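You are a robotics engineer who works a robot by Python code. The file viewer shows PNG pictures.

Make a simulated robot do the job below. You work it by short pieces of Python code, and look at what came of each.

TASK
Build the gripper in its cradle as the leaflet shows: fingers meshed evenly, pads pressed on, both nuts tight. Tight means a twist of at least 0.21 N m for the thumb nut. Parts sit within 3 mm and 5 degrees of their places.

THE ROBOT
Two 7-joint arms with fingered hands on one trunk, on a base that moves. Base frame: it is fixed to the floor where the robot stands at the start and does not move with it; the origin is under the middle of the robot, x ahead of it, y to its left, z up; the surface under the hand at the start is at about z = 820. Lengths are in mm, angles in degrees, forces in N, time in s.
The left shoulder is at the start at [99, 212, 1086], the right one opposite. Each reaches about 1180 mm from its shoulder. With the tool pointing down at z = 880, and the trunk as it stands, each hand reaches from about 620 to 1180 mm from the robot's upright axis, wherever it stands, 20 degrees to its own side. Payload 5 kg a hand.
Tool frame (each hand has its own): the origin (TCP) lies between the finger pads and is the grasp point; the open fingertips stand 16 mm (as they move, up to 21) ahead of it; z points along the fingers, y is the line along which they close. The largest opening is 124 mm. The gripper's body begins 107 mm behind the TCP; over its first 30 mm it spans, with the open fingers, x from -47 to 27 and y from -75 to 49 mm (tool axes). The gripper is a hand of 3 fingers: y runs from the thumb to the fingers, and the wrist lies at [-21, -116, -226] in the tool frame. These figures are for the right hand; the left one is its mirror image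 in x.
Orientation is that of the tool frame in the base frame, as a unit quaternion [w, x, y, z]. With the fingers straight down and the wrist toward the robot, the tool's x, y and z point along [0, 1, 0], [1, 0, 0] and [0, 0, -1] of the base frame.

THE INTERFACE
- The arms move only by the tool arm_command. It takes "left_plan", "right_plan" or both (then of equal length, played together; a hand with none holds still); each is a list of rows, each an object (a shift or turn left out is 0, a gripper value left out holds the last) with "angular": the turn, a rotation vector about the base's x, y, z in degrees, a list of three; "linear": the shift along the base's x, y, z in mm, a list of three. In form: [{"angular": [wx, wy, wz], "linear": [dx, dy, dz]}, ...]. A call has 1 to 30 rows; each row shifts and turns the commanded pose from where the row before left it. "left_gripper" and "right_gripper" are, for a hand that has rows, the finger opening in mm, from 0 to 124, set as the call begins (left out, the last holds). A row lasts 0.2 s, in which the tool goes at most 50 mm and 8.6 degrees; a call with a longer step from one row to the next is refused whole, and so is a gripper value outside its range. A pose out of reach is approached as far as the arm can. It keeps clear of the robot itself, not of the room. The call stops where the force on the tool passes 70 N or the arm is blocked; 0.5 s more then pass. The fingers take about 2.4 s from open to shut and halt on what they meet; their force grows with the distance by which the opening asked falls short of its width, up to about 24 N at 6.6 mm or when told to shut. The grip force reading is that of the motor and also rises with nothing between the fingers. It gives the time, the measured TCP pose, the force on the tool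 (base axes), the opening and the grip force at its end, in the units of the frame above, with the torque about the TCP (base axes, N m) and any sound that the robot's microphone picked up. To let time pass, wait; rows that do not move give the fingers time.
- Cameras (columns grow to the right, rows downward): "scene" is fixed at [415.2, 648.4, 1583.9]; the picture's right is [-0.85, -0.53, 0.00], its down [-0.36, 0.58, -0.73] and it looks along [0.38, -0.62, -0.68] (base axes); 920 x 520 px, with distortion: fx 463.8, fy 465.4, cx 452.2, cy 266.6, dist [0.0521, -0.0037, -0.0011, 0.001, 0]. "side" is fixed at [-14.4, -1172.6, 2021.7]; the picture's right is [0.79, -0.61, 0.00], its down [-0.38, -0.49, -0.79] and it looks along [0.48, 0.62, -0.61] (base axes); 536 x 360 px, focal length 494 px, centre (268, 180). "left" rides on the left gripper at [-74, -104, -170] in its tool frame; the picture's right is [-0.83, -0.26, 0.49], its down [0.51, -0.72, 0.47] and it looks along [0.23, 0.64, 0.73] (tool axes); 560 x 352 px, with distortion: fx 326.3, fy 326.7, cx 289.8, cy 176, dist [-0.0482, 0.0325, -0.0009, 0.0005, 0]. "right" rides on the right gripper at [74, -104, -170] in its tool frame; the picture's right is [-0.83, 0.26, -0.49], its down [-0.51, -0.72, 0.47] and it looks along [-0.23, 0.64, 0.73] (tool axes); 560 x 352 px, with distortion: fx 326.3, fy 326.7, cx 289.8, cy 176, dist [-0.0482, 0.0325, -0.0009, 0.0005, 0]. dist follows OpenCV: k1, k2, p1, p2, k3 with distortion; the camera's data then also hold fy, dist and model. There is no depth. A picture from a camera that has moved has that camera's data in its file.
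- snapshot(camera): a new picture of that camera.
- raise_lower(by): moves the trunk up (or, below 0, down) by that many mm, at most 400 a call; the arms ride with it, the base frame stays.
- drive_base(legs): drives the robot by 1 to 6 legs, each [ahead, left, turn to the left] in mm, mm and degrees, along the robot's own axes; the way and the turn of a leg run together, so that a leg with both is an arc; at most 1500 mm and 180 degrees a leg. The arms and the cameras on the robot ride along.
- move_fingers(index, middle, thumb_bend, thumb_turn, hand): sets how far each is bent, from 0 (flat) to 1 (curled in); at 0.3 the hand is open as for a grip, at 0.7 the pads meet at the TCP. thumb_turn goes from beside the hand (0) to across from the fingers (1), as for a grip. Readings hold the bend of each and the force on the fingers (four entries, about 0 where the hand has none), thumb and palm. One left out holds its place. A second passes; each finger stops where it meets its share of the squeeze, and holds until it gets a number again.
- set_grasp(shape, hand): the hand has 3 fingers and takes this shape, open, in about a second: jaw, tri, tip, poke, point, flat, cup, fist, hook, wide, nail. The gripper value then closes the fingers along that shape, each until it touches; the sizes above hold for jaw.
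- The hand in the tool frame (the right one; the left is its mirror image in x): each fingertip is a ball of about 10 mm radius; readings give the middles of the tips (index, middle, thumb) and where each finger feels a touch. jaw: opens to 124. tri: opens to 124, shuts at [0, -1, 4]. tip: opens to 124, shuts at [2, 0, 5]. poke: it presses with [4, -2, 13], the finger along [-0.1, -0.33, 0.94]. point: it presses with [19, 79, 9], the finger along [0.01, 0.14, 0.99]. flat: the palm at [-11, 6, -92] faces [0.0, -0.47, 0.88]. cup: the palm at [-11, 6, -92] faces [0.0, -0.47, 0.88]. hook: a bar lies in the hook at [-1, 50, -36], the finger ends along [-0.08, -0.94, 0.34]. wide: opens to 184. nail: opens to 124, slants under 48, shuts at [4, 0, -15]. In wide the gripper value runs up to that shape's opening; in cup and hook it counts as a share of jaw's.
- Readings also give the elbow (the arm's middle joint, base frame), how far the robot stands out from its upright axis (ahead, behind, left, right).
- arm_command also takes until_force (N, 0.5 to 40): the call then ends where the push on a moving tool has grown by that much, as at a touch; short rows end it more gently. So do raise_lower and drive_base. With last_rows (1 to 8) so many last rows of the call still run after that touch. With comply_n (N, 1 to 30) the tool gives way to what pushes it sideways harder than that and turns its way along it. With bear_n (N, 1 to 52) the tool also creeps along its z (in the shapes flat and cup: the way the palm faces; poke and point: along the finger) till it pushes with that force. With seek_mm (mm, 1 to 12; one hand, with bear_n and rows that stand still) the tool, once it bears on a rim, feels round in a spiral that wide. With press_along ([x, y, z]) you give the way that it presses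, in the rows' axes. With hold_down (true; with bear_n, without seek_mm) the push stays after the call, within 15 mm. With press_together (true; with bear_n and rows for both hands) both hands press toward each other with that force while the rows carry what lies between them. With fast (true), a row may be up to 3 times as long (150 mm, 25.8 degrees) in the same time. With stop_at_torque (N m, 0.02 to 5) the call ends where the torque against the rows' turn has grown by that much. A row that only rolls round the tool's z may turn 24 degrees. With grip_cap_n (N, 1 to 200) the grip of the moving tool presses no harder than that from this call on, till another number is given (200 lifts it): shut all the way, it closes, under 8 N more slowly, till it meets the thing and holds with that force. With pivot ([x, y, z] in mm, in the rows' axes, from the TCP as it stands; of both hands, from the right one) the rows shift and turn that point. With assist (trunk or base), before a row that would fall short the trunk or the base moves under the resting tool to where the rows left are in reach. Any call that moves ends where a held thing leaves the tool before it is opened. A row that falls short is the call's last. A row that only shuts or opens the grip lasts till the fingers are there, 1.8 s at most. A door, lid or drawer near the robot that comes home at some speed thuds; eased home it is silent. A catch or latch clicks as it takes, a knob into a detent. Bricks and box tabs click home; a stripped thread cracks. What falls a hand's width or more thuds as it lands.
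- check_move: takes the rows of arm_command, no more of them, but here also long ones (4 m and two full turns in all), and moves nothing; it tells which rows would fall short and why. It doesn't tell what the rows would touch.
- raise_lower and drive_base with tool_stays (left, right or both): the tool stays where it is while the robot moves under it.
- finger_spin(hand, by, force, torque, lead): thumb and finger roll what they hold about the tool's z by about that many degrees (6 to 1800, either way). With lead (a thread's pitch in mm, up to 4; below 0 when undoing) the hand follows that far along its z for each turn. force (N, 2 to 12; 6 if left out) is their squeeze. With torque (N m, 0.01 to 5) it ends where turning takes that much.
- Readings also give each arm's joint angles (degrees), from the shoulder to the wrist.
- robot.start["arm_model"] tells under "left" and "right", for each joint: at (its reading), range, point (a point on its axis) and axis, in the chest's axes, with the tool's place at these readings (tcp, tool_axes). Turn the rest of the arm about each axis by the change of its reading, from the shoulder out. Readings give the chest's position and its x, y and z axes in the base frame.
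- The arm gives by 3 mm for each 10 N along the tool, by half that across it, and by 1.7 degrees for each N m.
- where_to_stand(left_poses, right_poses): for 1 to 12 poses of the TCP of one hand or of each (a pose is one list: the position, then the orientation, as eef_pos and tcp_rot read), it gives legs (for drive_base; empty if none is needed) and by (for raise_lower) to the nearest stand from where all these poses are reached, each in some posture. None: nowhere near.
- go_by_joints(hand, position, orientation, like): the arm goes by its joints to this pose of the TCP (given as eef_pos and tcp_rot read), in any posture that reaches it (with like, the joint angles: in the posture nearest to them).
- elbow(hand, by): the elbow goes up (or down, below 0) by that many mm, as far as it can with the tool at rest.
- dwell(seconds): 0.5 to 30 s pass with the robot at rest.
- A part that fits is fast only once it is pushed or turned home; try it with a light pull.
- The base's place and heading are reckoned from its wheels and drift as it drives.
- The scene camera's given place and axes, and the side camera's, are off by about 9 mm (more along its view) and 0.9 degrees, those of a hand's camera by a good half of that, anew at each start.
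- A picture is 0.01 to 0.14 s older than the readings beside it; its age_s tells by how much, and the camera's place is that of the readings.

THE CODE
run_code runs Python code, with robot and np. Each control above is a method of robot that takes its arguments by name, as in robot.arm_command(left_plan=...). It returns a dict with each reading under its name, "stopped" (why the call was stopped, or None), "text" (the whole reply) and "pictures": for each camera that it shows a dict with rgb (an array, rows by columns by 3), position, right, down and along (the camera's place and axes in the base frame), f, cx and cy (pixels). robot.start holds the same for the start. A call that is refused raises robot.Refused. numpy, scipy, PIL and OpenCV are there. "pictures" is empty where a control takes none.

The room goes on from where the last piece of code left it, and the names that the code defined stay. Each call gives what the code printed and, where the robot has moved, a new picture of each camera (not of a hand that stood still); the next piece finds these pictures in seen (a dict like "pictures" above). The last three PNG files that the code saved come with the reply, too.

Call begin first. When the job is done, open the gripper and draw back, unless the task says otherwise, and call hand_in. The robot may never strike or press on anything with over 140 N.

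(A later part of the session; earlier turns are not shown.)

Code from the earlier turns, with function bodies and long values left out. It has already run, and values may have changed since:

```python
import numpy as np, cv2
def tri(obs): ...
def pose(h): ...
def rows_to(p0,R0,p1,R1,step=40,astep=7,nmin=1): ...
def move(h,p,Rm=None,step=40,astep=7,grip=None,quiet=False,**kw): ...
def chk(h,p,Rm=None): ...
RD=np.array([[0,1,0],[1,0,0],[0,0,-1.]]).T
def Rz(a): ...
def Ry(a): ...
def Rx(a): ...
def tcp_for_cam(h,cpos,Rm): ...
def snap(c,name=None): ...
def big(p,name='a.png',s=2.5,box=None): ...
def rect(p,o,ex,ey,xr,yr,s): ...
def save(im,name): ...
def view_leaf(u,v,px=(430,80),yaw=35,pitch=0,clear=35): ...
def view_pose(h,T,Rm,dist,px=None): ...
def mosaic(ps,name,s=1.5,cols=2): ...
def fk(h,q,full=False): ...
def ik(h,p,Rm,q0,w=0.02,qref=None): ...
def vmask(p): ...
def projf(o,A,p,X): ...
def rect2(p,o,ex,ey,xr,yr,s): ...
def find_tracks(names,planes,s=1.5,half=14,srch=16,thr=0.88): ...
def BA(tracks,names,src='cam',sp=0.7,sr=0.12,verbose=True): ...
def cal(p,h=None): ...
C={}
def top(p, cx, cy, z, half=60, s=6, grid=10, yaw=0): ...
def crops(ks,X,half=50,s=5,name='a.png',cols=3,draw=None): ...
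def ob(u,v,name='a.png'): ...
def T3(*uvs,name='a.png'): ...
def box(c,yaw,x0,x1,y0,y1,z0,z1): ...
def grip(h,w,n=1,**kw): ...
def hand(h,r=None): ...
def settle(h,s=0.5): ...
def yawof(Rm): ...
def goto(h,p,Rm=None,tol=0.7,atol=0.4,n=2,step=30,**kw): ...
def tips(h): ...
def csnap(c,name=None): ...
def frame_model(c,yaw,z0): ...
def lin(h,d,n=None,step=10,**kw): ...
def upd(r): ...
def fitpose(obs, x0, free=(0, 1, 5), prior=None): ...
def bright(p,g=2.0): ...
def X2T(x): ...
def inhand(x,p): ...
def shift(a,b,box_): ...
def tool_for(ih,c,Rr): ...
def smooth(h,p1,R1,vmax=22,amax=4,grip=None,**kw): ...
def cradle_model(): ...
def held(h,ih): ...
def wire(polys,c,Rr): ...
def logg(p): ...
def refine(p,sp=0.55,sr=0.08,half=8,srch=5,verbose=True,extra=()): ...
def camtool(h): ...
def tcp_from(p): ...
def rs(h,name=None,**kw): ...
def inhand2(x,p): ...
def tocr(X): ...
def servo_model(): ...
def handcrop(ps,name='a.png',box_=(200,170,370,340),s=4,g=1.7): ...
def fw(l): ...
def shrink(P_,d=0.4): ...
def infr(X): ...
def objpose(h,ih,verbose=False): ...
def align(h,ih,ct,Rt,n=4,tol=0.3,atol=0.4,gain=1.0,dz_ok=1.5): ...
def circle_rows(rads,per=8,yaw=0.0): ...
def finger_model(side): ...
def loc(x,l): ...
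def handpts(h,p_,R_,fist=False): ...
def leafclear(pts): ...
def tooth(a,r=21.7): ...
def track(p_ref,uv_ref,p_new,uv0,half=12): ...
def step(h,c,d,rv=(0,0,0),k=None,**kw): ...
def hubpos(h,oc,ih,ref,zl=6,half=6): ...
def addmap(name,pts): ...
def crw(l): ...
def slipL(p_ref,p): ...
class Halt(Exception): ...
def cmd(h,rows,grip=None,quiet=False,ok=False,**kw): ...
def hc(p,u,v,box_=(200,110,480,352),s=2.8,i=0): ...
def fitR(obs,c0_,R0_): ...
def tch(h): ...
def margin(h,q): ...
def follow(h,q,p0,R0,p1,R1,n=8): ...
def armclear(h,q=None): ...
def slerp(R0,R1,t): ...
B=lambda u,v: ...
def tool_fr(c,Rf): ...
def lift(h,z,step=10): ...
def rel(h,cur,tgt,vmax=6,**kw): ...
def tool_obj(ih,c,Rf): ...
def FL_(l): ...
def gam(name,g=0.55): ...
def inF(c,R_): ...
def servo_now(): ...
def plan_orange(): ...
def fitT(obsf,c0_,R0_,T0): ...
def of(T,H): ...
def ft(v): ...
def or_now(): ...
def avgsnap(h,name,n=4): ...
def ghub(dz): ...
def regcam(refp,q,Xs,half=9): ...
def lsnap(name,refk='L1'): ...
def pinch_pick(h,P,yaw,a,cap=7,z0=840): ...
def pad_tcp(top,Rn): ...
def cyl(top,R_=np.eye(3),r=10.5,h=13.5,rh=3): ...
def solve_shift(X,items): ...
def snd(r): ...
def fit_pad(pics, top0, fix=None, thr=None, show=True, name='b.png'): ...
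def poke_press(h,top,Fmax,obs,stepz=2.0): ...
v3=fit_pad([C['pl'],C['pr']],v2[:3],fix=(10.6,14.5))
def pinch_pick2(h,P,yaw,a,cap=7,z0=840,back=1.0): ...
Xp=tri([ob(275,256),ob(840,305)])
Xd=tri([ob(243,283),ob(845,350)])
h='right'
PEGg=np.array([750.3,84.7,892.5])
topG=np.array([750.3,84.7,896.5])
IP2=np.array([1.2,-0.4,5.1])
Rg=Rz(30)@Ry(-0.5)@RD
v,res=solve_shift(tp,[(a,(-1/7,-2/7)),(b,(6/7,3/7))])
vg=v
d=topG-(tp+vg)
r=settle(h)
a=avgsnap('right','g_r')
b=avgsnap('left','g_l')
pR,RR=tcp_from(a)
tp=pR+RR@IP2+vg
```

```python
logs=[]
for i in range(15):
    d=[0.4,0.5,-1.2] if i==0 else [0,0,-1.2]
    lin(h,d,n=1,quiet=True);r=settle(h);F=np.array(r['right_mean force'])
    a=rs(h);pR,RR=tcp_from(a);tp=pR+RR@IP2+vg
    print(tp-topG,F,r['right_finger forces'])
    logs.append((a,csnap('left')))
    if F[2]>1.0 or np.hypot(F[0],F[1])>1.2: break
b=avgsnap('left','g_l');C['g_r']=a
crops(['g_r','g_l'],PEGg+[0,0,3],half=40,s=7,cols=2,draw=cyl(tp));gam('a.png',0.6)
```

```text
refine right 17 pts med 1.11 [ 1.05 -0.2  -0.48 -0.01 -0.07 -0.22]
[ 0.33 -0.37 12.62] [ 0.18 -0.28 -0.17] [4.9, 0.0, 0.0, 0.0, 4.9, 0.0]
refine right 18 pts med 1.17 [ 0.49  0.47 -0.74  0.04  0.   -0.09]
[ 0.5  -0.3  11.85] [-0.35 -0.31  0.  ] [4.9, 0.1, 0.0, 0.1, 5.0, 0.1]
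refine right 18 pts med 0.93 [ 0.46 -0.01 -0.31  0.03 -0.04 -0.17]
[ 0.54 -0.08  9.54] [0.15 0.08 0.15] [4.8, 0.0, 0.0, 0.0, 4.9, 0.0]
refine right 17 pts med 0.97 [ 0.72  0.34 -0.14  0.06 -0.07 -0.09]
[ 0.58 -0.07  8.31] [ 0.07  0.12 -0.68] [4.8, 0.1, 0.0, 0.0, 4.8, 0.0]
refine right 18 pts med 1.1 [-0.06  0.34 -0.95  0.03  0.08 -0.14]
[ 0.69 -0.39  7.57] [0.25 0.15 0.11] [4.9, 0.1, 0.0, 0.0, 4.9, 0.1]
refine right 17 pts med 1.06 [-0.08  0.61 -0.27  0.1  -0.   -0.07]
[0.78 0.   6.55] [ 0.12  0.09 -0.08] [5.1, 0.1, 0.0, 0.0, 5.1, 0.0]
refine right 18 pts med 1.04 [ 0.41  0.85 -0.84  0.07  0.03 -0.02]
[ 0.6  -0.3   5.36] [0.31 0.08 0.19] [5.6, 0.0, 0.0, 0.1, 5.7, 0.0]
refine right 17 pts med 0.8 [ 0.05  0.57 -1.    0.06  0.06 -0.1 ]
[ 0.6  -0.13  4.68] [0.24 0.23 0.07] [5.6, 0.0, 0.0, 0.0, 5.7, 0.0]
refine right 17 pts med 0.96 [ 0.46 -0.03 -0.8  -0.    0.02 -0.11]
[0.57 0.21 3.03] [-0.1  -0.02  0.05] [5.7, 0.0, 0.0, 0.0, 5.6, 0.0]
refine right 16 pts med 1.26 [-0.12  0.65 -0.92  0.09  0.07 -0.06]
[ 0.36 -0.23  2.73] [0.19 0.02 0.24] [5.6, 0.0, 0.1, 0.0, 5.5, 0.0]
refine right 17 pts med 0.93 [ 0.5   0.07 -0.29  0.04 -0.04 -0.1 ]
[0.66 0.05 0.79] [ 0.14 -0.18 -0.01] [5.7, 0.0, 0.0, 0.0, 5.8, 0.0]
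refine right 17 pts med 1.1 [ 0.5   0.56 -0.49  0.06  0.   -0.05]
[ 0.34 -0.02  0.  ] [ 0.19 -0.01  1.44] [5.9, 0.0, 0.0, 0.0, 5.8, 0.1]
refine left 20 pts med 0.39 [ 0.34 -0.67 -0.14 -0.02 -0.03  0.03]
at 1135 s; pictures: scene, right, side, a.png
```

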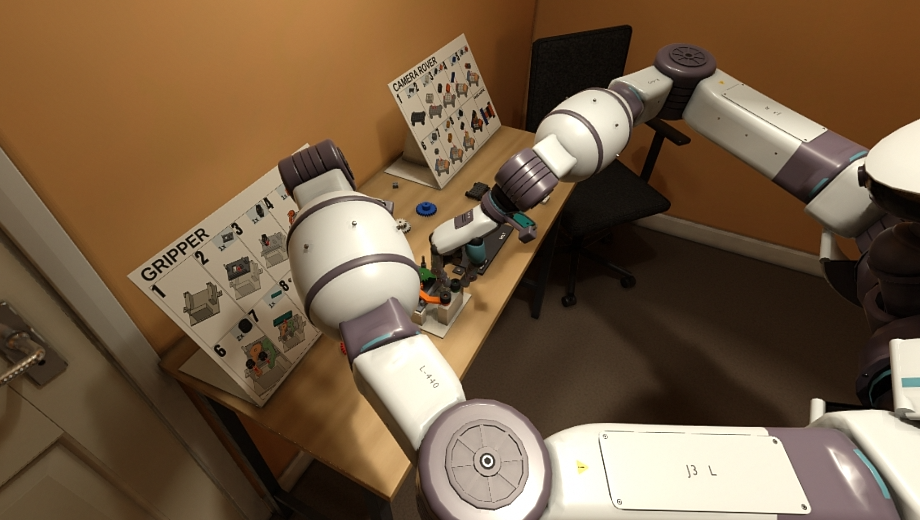

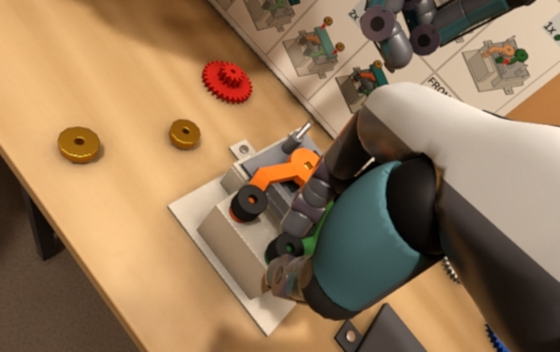

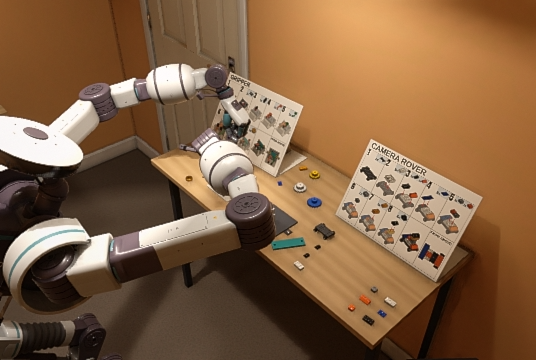

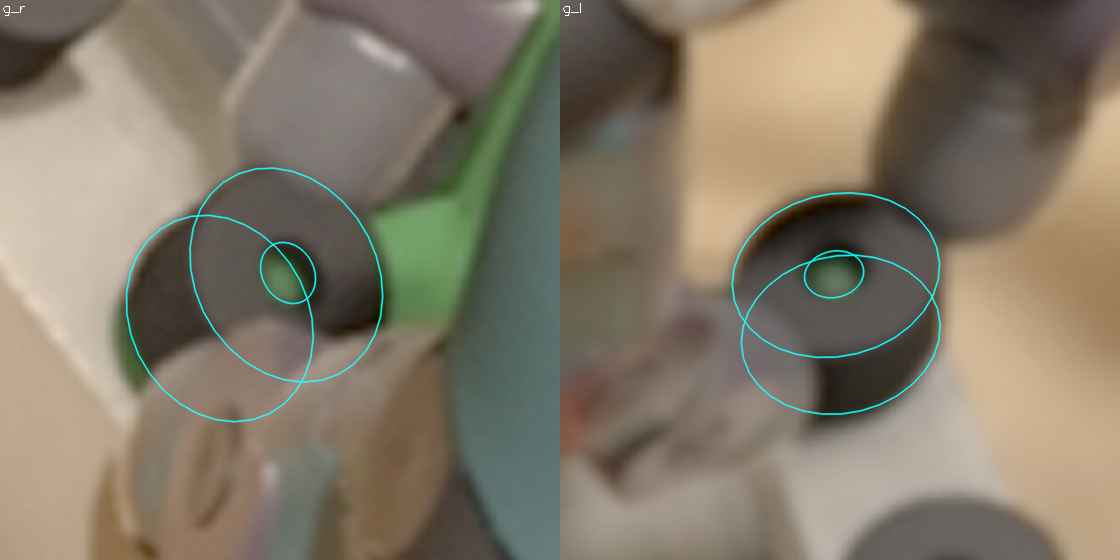

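```python
C['u0r']=avgsnap('right','u0r');C['u0l']=b
for i in range(3):
    lin(h,[0,0,1.3],n=1,quiet=True,ok=True);r=settle(h);print(r['right_mean force'],tch(h))
avgsnap('right','u1r');avgsnap('left','u1l')
print(tcp_from(C['u1r'])[0]-tcp_from(C['u0r'])[0])
crops(['u0r','u1r','u0l','u1l'],PEGg+[0,0,0],half=40,s=6,cols=2);gam('a.png',0.6)
```

```text
refine right 18 pts med 1.07 [ 0.55  0.54 -0.52  0.06 -0.   -0.05]
[-0.07, 0.01, 0.58] [[2.6, 8.9, 4.9], None, [0.1, -10.2, 2.8]]
[0.17, -0.39, -0.11] [[2.9, 8.7, 5.2], None, [0.0, -10.8, 3.0]]
[0.09, 0.03, 0.1] [[3.0, 8.8, 4.7], None, [-0.9, -10.9, 3.4]]
refine right 15 pts med 1.37 [ 0.08  0.74 -0.63  0.07  0.04 -0.07]
refine left 20 pts med 0.42 [ 0.34 -0.71 -0.21 -0.02 -0.02  0.03]
[-0.15 -0.15  2.68]
at 1138 s; pictures: scene, side, a.png
```

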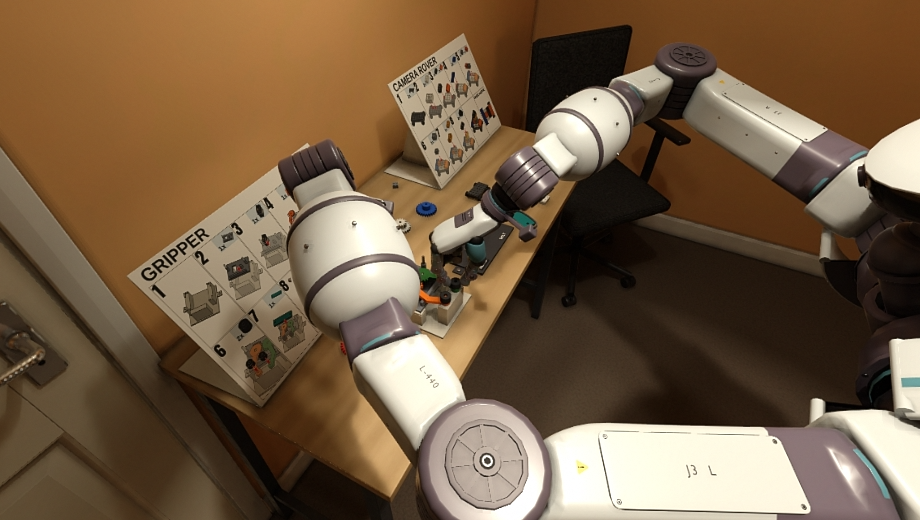

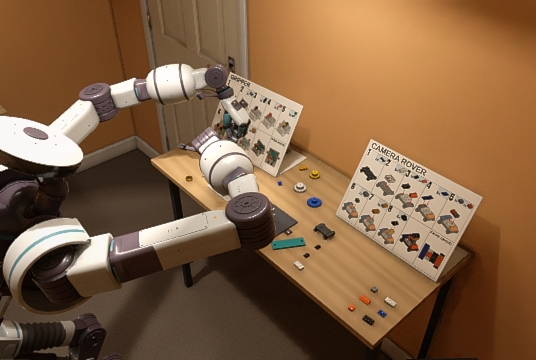

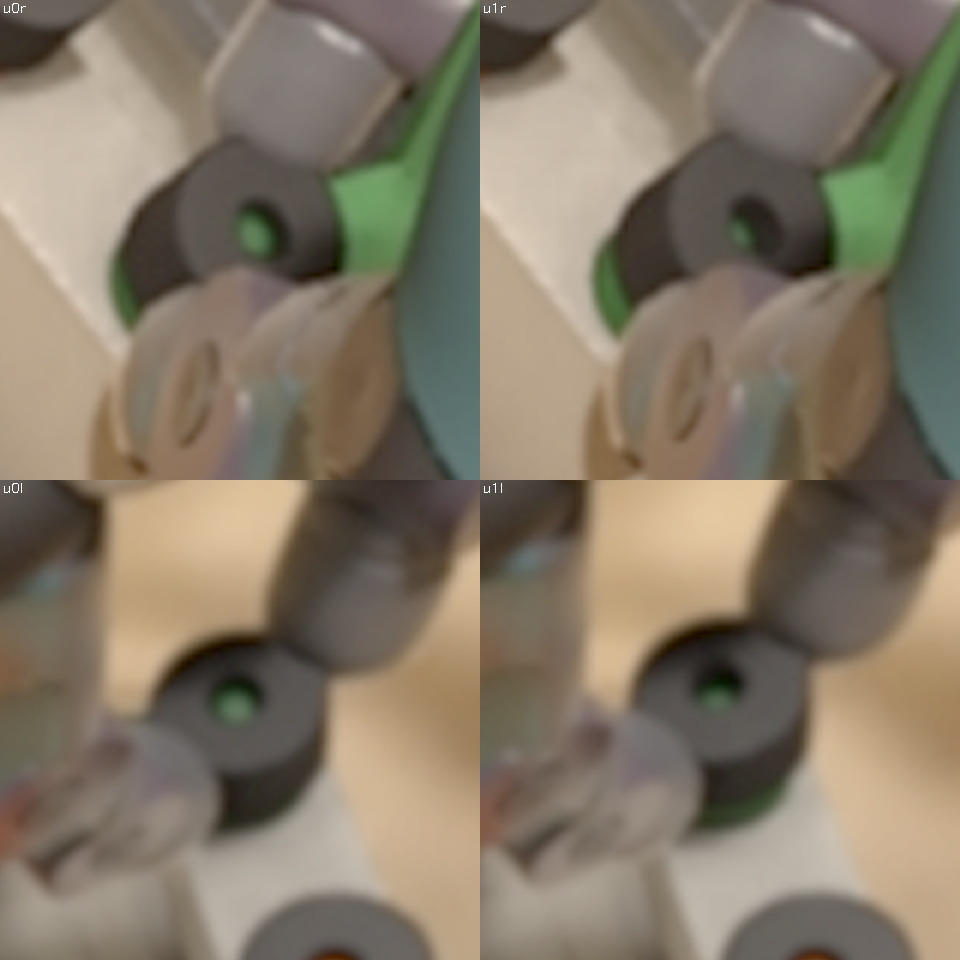

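```python
for i in range(5):
    lin(h,[0,0,-1.3],n=1,quiet=True,ok=True);r=settle(h);print(r['right_mean force'],tch(h))
    if r['right_mean force'][2]>2.2: break
r=grip(h,0,n=4,grip_cap_n=20);r=settle(h,1.0);hand(h);print(r['right_mean force'])
pp=[]
for i in range(8):
    F=np.array(r['right_mean force'])
    r1=lin(h,[np.clip(F[0]*0.15,-0.3,0.3),np.clip(F[1]*0.15,-0.3,0.3),-1.5],n=1,quiet=True,ok=True);r=settle(h);F=np.array(r['right_mean force'])
    print(pose(h)[0],F,r['right_finger forces'],tch(h),snd(r1),snd(r),r1['stopped'])
    pp.append(csnap('left'))
    if F[2]>13 or np.hypot(F[0],F[1])>3: break
crops(pp,FL_([-50,-10,25]),half=70,s=3,cols=4);gam('a.png',0.7)
```

```text
[0.14, 0.21, 0.03] [[2.8, 8.5, 4.7], None, [0.5, -11.6, 3.1]]
[-0.03, -0.47, 0.56] [[2.1, 9.7, 5.0], None, [0.2, -11.1, 2.9]]
[0.44, 0.01, 0.65] [[2.9, 8.7, 5.0], None, [0.6, -11.5, 3.2]]
[0.15, -0.11, 3.3] [[2.9, 9.3, 5.4], None, [0.3, -11.1, 2.6]]
tip w 15.2 gf 19.8 tips [[2.7, 16.0, 4.9], [-13.5, -2.6, -71.7], [1.2, -19.0, 2.3]] ff [19.8, 0.0, 0.0, 0.0, 19.9, 0.0] bend [0.65, 1.0, 0.64, 1.0] {'right_touch': [[2.7, 8.4, 4.9], None, [0.6, -11.0, 3.1]]}
[0.12, -0.3, 2.99]
[750.8  82.6 901.5] [ 0.4  -0.37  5.07] [20.3, 0.0, 0.0, 0.0, 20.4, 0.1] [[2.4, 9.4, 5.0], None, [1.2, -11.0, 2.6]] {} {} None
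[750.8  82.6 901.3] [ 0.18 -0.64  6.97] [20.8, 0.0, 0.0, 0.0, 20.9, 0.0] [[3.0, 9.6, 5.1], None, [0.7, -11.8, 3.5]] {} {} None
[750.8  82.6 901.1] [ 0.43 -0.6   8.98] [21.1, 0.0, 0.0, 0.0, 21.3, 0.0] [[3.6, 9.0, 4.7], None, [0.8, -11.4, 3.3]] {} {} None
[752.3  83.1 900.1] [ 0.43 -0.55 12.27] [21.6, 0.1, 0.0, 0.0, 21.7, 0.0] [[2.9, 9.3, 4.0], None, [1.3, -10.9, 3.0]] {} {} None
[752.2  83.2 899.9] [ 0.39 -0.78 13.8 ] [22.1, 0.0, 0.1, 0.0, 22.1, 0.0] [[2.9, 9.0, 4.8], None, [1.2, -9.7, 3.7]] {} {} None
at 1148 s; pictures: scene, right, side, a.png
```

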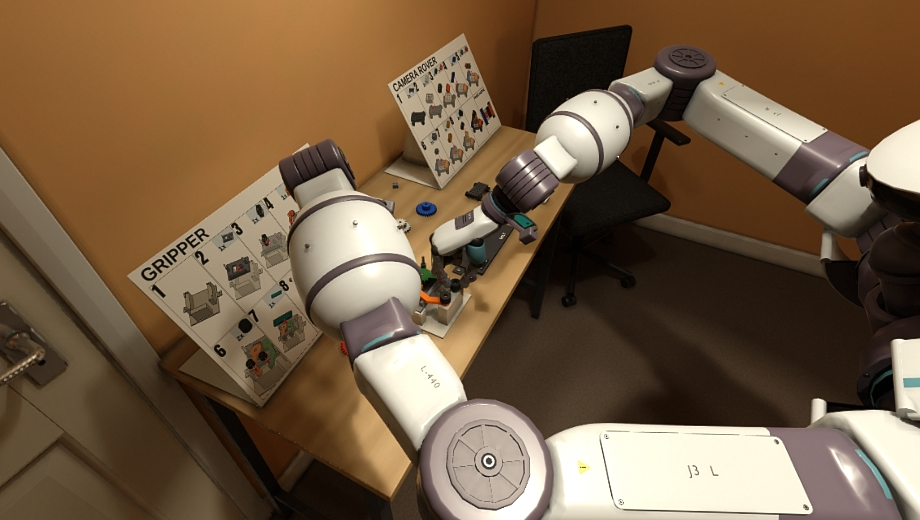

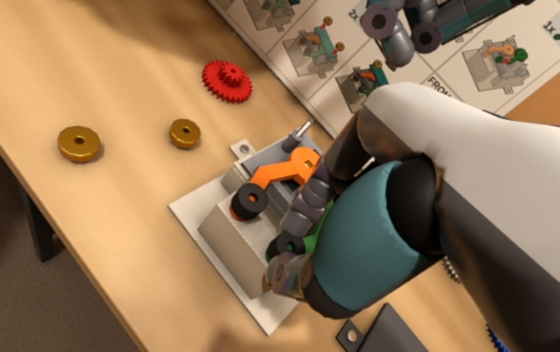

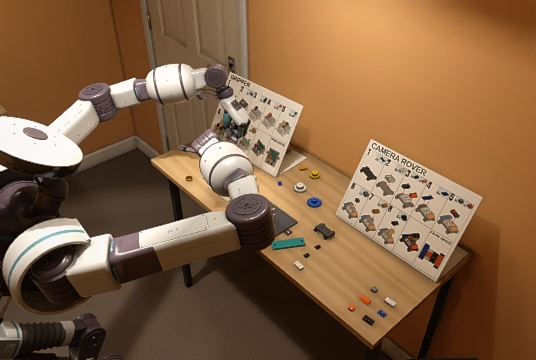

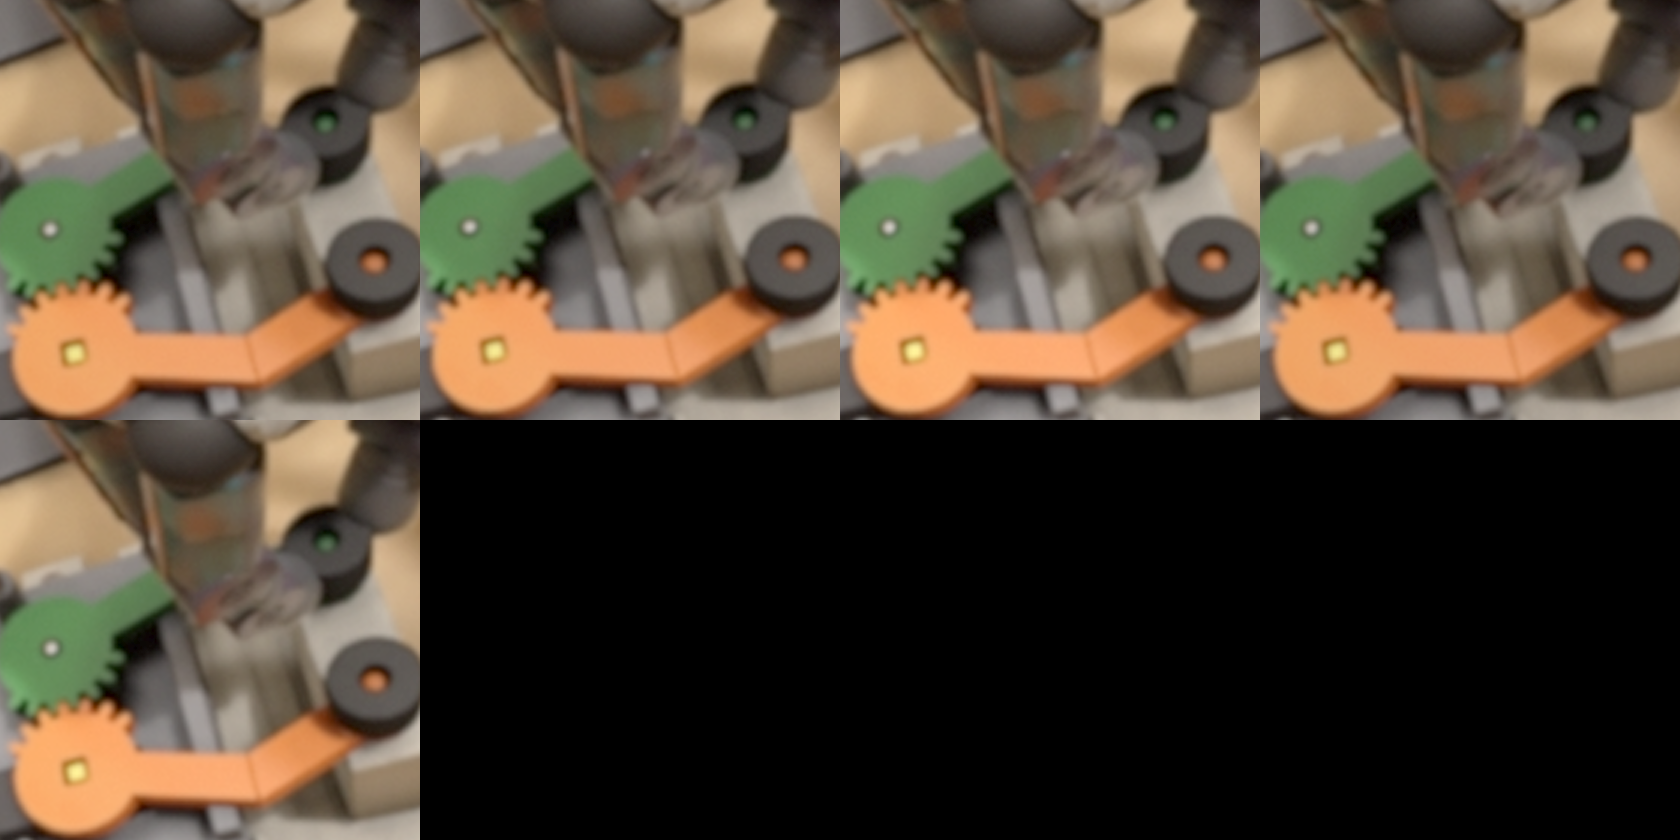

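```python
for i in range(5):
    F=np.array(r['right_mean force'])
    r1=lin(h,[np.clip(F[0]*0.15,-0.3,0.3),np.clip(F[1]*0.15,-0.3,0.3),-1.5],n=1,quiet=True,ok=True);r=settle(h);F1=np.array(r['right_mean force'])
    print(pose(h)[0],F1,r['right_finger forces'],tch(h),snd(r1),snd(r),r1['stopped'])
    if F1[2]>20 or np.hypot(F1[0],F1[1])>2.5 or F1[2]<F[2]+0.4: break
print('unload')
for i in range(16):
    F=np.array(r['right_mean force'])
    if F[2]<2.6: break
    r1=lin(h,[np.clip(F[0]*0.15,-0.3,0.3),np.clip(F[1]*0.15,-0.3,0.3),min(1.6,(F[2]-1.5)/1.5)],n=1,quiet=True,ok=True);r=settle(h)
    print(pose(h)[0],r['right_mean force'])
avgsnap('right','u2r');avgsnap('left','u2l')
for i in range(3):
    lin(h,[0,0,1.3],n=1,quiet=True,ok=True);r=settle(h);print(r['right_mean force'],tch(h))
    if r['right_mean force'][2]<-1.2: break
avgsnap('right','u3r');avgsnap('left','u3l')
print(tcp_from(C['u3r'])[0]-tcp_from(C['u2r'])[0])
crops(['u2r','u3r','u2l','u3l'],PEGg+[0,0,0],half=40,s=6,cols=2);gam('a.png',0.6)
crops(['u2l','u3l'],FL_([-40,-10,25]),half=80,s=4,cols=2,name='b.png');gam('b.png',0.7)
```

```text
[752.4  83.  899.6] [-0.44  0.24 15.5 ] [22.5, 0.0, 0.1, 0.0, 22.4, 0.0] [[3.3, 8.5, 4.8], None, [0.6, -11.3, 2.7]] {} {} None
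[752.1  83.8 898.4] [ 0.43 -0.69 16.43] [22.1, 0.1, 0.0, 0.1, 21.9, 0.0] [[2.6, 8.8, 5.1], None, [0.5, -10.5, 3.0]] {} {} None
[752.5  84.2 898.5] [-0.68 -0.39 17.37] [22.1, 0.0, 0.1, 0.0, 22.5, 0.1] [[3.2, 9.1, 5.3], None, [0.0, -10.2, 3.6]] {} {} None
[751.8  83.9 897.4] [-0.71  0.24 17.29] [22.1, 0.0, 0.1, 0.0, 22.6, 0.0] [[2.6, 8.9, 4.8], None, [0.1, -11.3, 3.2]] {} {} None
unload
[751.9  83.8 897.4] [-0.5, -0.24, 15.04]
[751.7  84.  897.7] [1.16, -0.8, 11.71]
[751.9  83.8 897.9] [-0.12, -0.14, 10.18]
[751.8  83.8 898.2] [0.15, -0.03, 6.68]
[751.9  83.8 898.4] [0.06, -0.5, 5.29]
[751.7  82.5 897.9] [0.98, -0.06, 3.57]
[751.8  81.8 898.8] [0.61, -0.25, 1.7]
refine right 16 pts med 1.32 [ 0.62  0.05 -0.49  0.01 -0.01 -0.1 ]
refine left 20 pts med 0.39 [ 0.68 -0.57  0.93 -0.06 -0.12  0.09]
[0.35, -0.01, 0.3] [[3.4, 8.8, 5.3], None, [0.2, -10.5, 3.3]]
[-0.03, -0.84, -0.41] [[3.6, 8.4, 5.3], None, [-0.2, -11.2, 2.8]]
[0.42, -0.35, -0.29] [[3.5, 8.8, 4.5], None, [-1.1, -11.1, 3.8]]
refine right 16 pts med 0.89 [-0.2   0.46 -0.7   0.04  0.05 -0.05]
refine left 20 pts med 0.44 [ 0.68 -0.57  0.91 -0.06 -0.12  0.1 ]
[ 0.75 -0.56  2.63]
at 1161 s; pictures: scene, side, a.png, b.png
```

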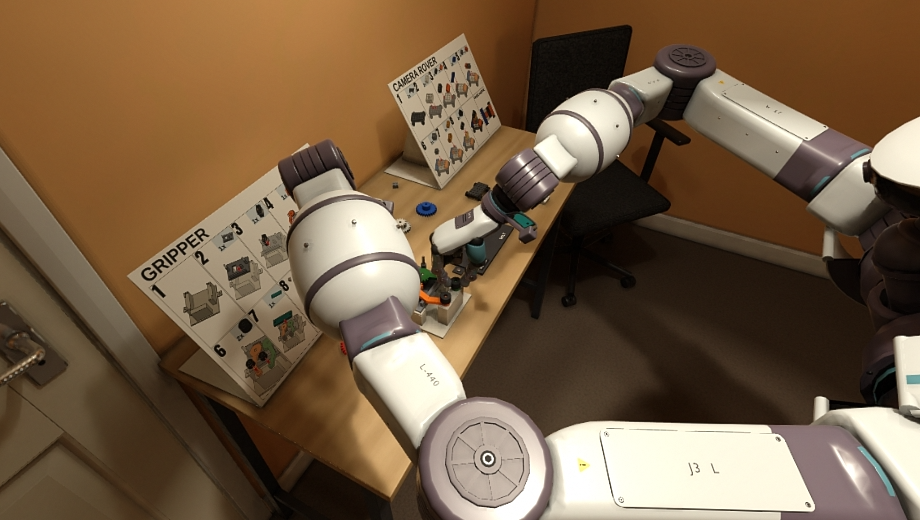

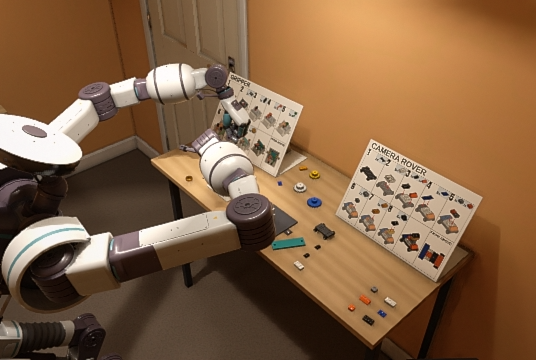

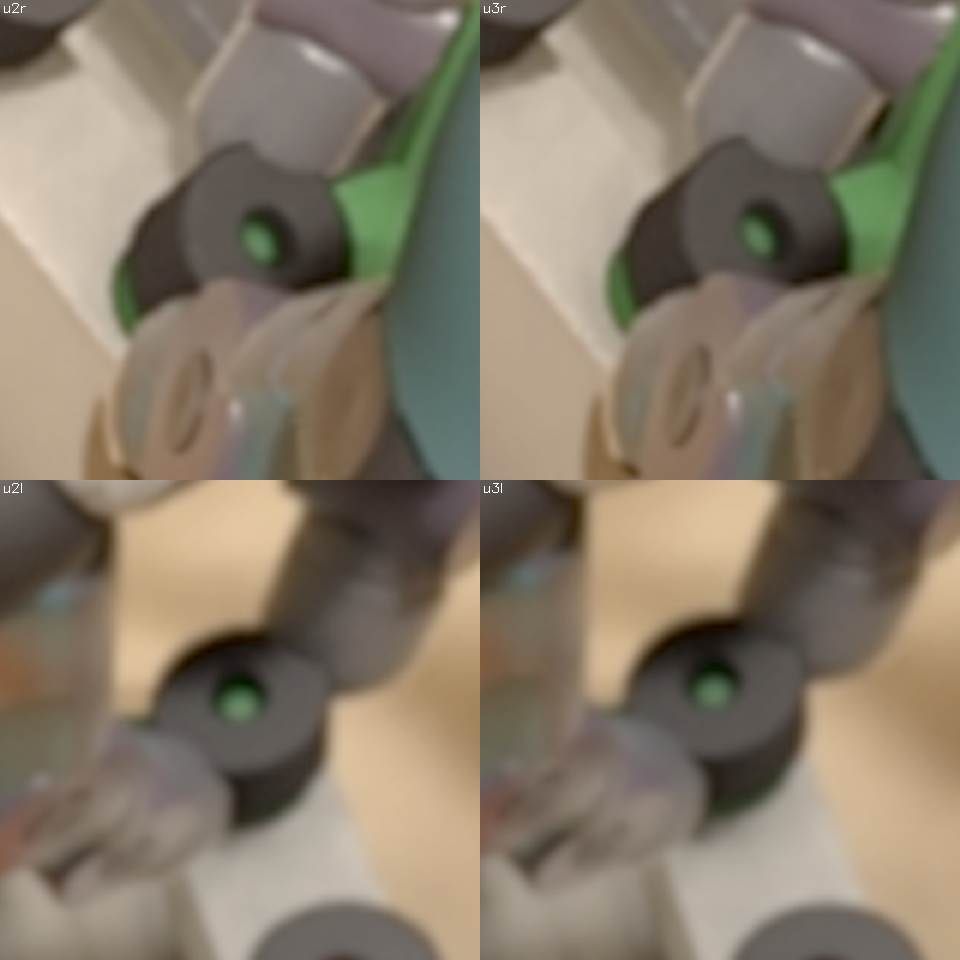

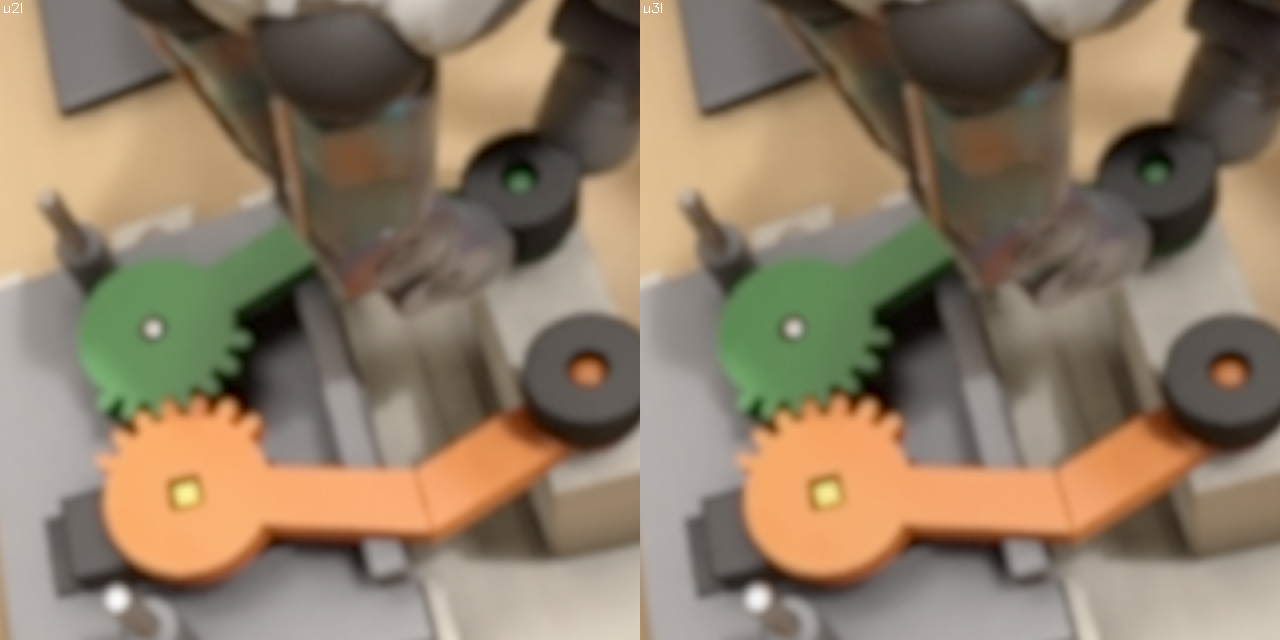

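```python
pR,RR=tcp_from(C['u3r']);tp=pR+RR@IP2+vg;print(infr(tp))
l=infr(tp);tgt=FL_([l[0]-0.3,-20.6,l[2]]);d=tgt-tp;print(d)
lin(h,[d[0],d[1],-1.3],n=2,quiet=True,ok=True);r=settle(h);print(r['right_mean force'])
for i in range(4):
    lin(h,[0,0,-1.0],n=1,quiet=True,ok=True);r=settle(h);print(r['right_mean force'])
    if r['right_mean force'][2]>0.8: break
r=grip(h,28,n=4,grip_cap_n=200,ok=True);hand(h);r=settle(h);print(r['right_mean force'])
lift(h,965,step=8);settle(h);assert pose(h)[0][2]>960
smooth(h,[742,45,965],pose(h)[1],vmax=12,quiet=True);settle(h)
a=avgsnap('right','g_r');b=avgsnap('left','g_l')
wg=fit_pad([a,b],tgt+[0,0,3],fix=(10.6,14.0));wo=fit_pad([a,b],v3[:3],fix=(10.6,14.0),name='c.png');print(infr(wg[:3]),infr(wo[:3]))
crops(['g_r','g_l'],FL_([-40,0,25]),half=80,s=5,cols=2);gam('a.png',0.8)
```

```text
[-82.03 -19.99  38.97]
[-0.26 -0.62  0.  ]
[-0.17, -0.19, 0.04]
[-0.5, -0.68, -0.25]
[0.27, -0.67, 0.86]
tip w 29.7 gf 0.1 tips [[1.8, 23.4, 4.7], [-11.9, -5.4, -56.6], [-0.3, -25.0, 3.2]] ff [0.0, 0.0, 0.0, 0.0, 0.0, 0.0] bend [0.6, 0.93, 0.6, 1.0] {}
[-0.12, -0.26, -0.06]
refine right 31 pts med 0.55 [-0.05  0.35 -0.33 -0.01  0.02 -0.08]
refine left 27 pts med 0.46 [ 0.61 -0.53  0.95 -0.06 -0.13  0.08]
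pad fit [750.49  81.92 895.99  10.88  14.01] res 0.46321429207870324 [49, 50]
pad fit [747.93 126.14 897.54  10.63  14.  ] res 0.24449829499565112 [51, 59]
[-82.85 -21.28  39.49] [-82.55  23.02  41.04]
at 1172 s; pictures: scene, right, side, b.png, c.png, a.png
```

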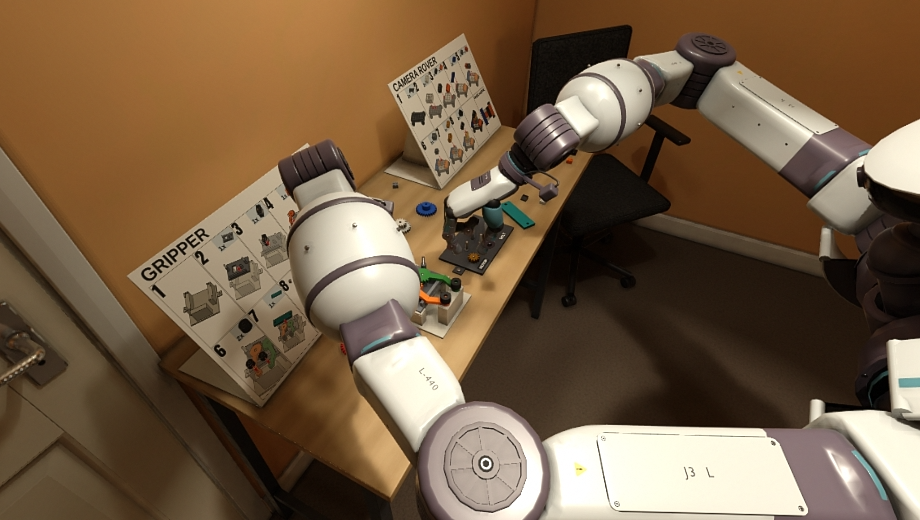

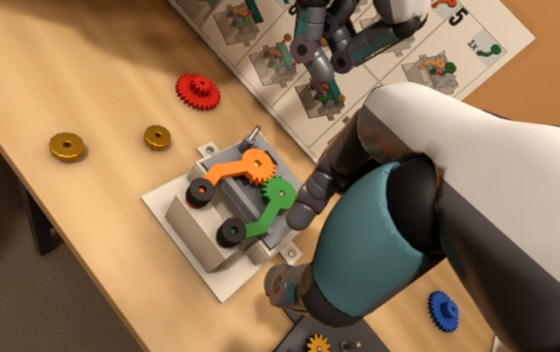

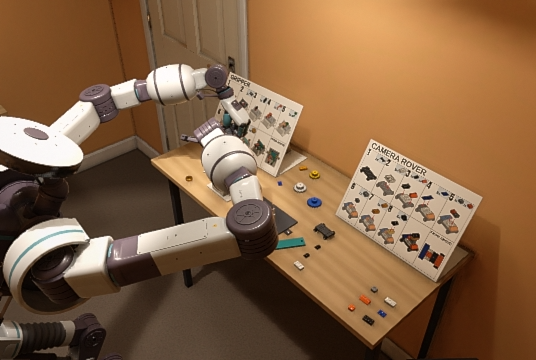

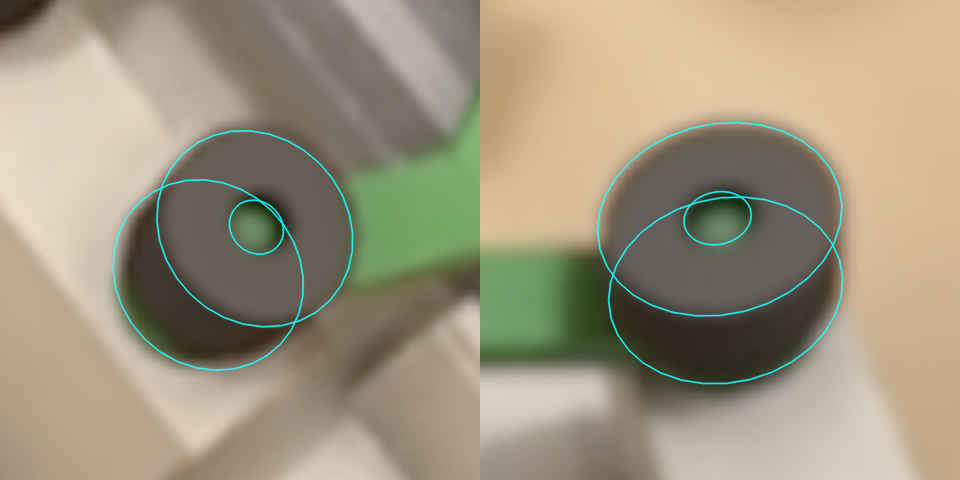

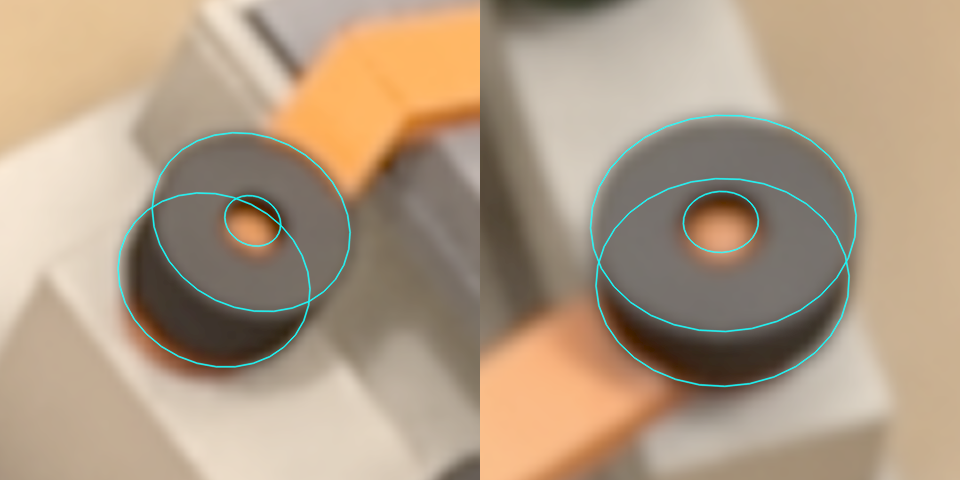

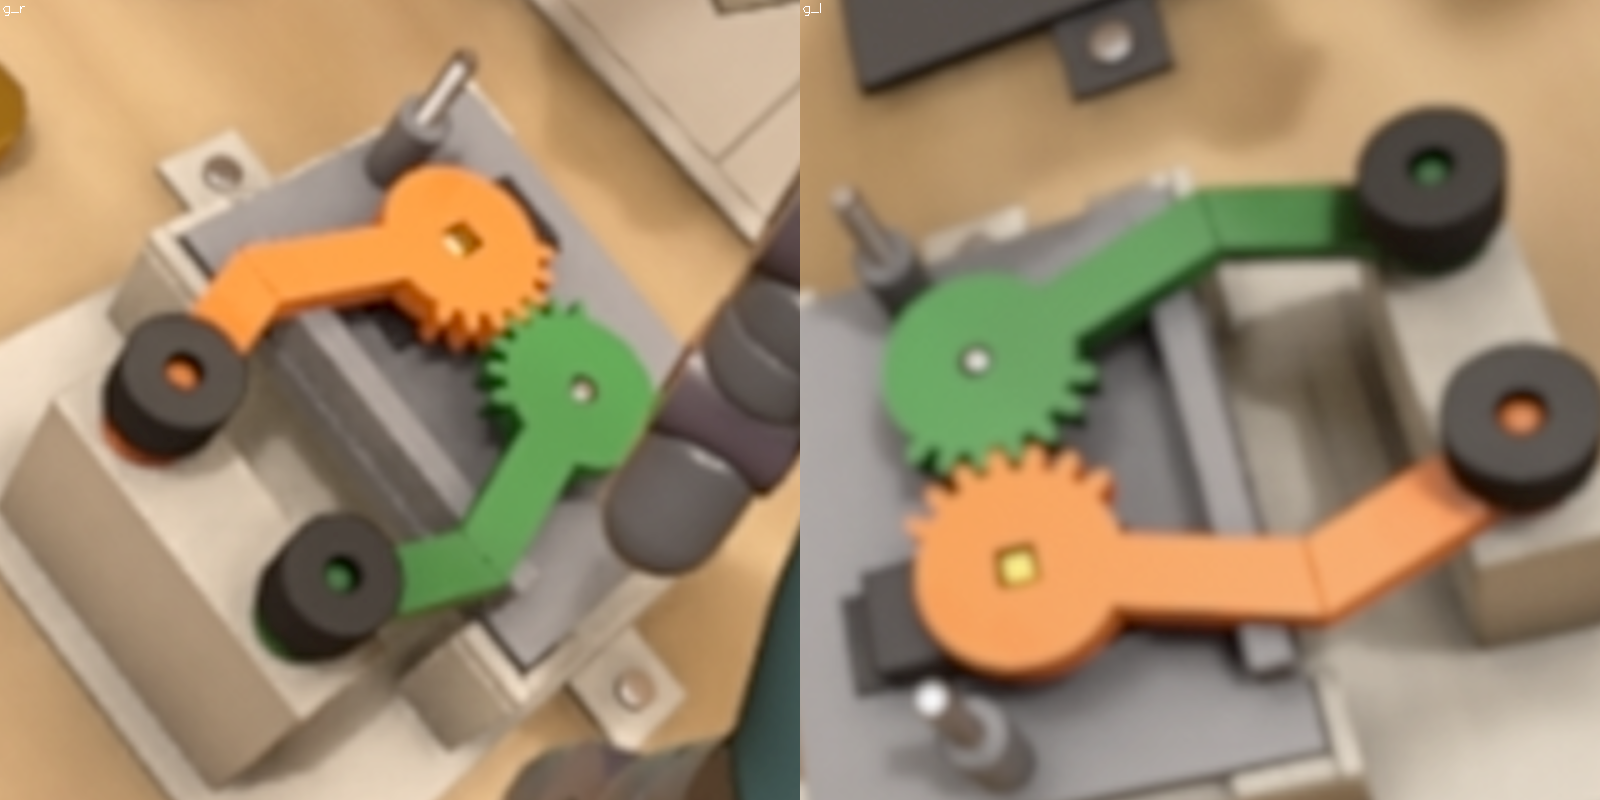

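```python
smooth('right',[760,-35,965],Rz(35)@RD,vmax=15,quiet=True)
h='left';Rn=Rz(-30)@RD
smooth(h,[800,165,985],Rz(-45)@RD,vmax=15,quiet=True)
upd(robot.set_grasp(shape='tip',hand='left'));grip(h,29,n=6,grip_cap_n=200)
pad1=np.array([747.9,125.8,897.0])
pn=pad1-Rn@np.array([-0.6,-0.4,2.5])
smooth(h,pn+[0,0,50],Rn,vmax=12,quiet=True);settle(h)
a=avgsnap('left','pl');b=avgsnap('right','pr')
wo=fit_pad([a,b],pad1,fix=(10.6,14.0));print(infr(wo[:3]))
```

```text
refine left 42 pts med 0.37 [ 0.78 -0.3   0.04 -0.05 -0.06  0.01]
refine right 45 pts med 0.17 [-0.6  -0.28  0.22 -0.    0.02  0.  ]
pad fit [748.52 126.54 896.62  10.62  14.  ] res 0.23101618938255797 [60, 60]
[-81.95  23.37  40.12]
at 1184 s; pictures: scene, right, left, side, b.png
```

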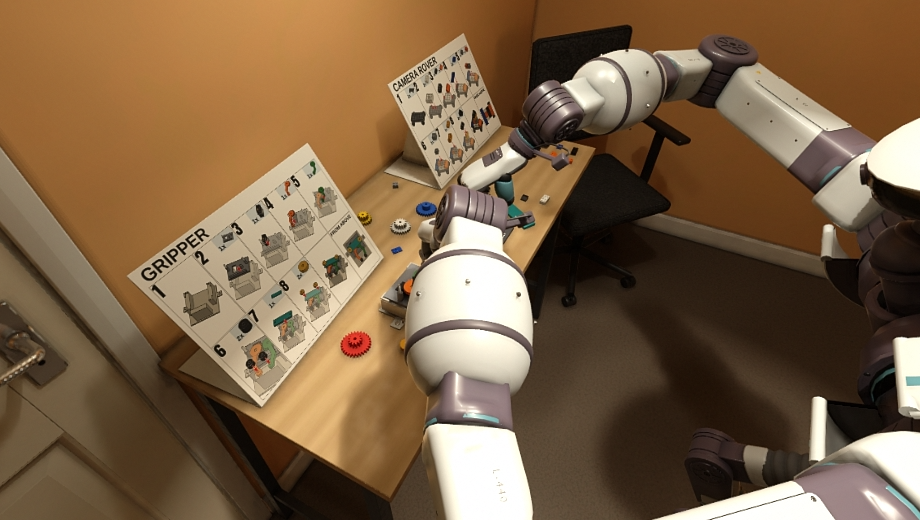

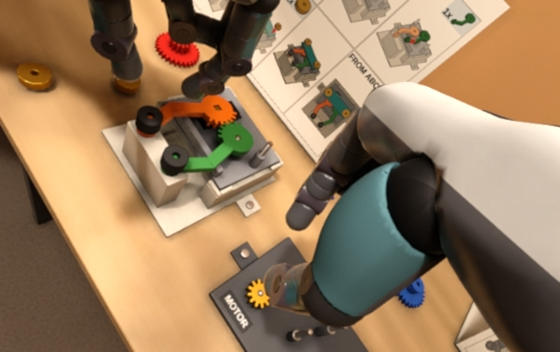

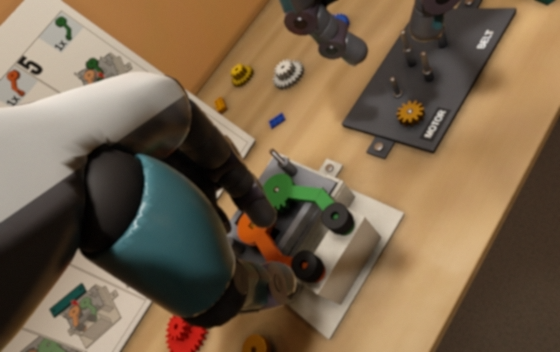

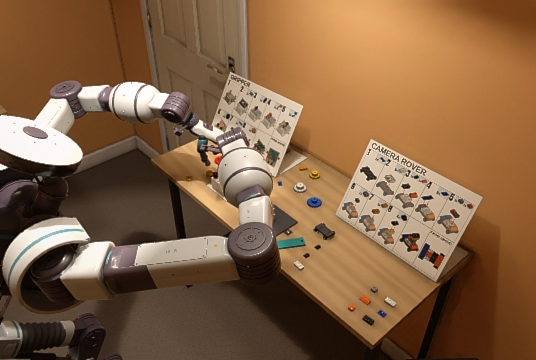

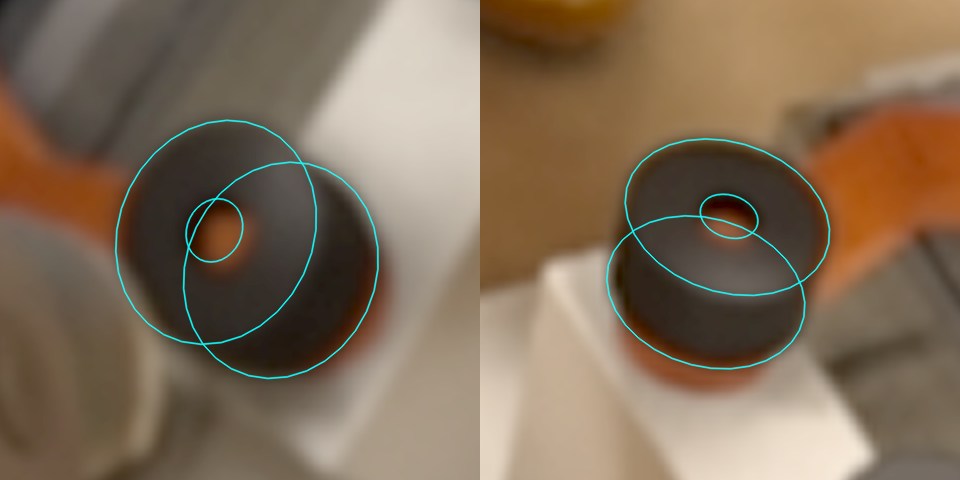

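```python
pad1=np.array([748.2,126.2,896.8]);pn=pad1-Rn@np.array([-0.6,-0.4,2.5])
pL,RL=tcp_from(a)
rel(h,(pL,RL),(pn+[0,0,18],Rn),vmax=8,until_force=2)
a=rs('left','pl');pL,RL=tcp_from(a);print(pL-pn)
lin(h,[*(pn-pL)[:2],-2],n=1,quiet=True)
lin(h,[0,0,(pn-pL)[2]+2],step=3,quiet=True,until_force=1.5);r=settle(h)
a=rs('left','pl');pL,RL=tcp_from(a);print(pL-pn,r['left_mean force'])
r=grip(h,0,n=6,grip_cap_n=6);r=settle(h,1.0);hand(h);print(r['left_mean force'])
avgsnap('left','v0l');avgsnap('right','v0r')
for i in range(3):
    lin(h,[0,0,1.2],n=1,quiet=True,ok=True);r=settle(h);print(r['left_mean force'])
    if r['left_mean force'][2]<-1.2: break
avgsnap('left','v1l');avgsnap('right','v1r')
print(tcp_from(C['v1l'])[0]-tcp_from(C['v0l'])[0])
crops(['v0l','v1l','v0r','v1r'],pad1-[0,0,5],half=36,s=7,cols=2);gam('a.png',0.6)
```

```text
refine left 43 pts med 0.44 [ 0.49 -0.05  0.39 -0.02 -0.11 -0.04]
[ 0.76 -0.41 16.86]
refine left 41 pts med 0.49 [-0.2  -0.41 -0.14 -0.06 -0.   -0.  ]
[ 0.14 -0.12  0.31] [-0.1, 0.32, -0.39]
tip w 18.5 gf 5.4 tips [[-1.9, 17.8, 4.6], [12.6, -3.2, -70.9], [0.6, -19.5, 3.9]] ff [4.3, 0.0, 0.0, 0.1, 4.5, 0.1] bend [0.63, 1.0, 0.63, 1.0] {'left_touch': [[0.4, 10.9, 4.5], None, [0.2, -11.4, 3.5]]}
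[0.12, -0.16, 0.1]
refine left 42 pts med 0.44 [-0.19 -0.47 -0.05 -0.05 -0.    0.  ]
refine right 50 pts med 0.16 [-0.57 -0.2   0.16 -0.01  0.01  0.  ]
[0.19, 0.1, -0.03]
[0.42, -0.02, -0.12]
[0.5, 0.11, -0.42]
refine left 42 pts med 0.37 [ 0.59 -0.4  -0.07 -0.   -0.02 -0.07]
refine right 49 pts med 0.17 [-0.6  -0.21  0.2  -0.01  0.01 -0.  ]
[ 0.02 -0.05  2.99]
at 1194 s; pictures: scene, left, side, a.png
```

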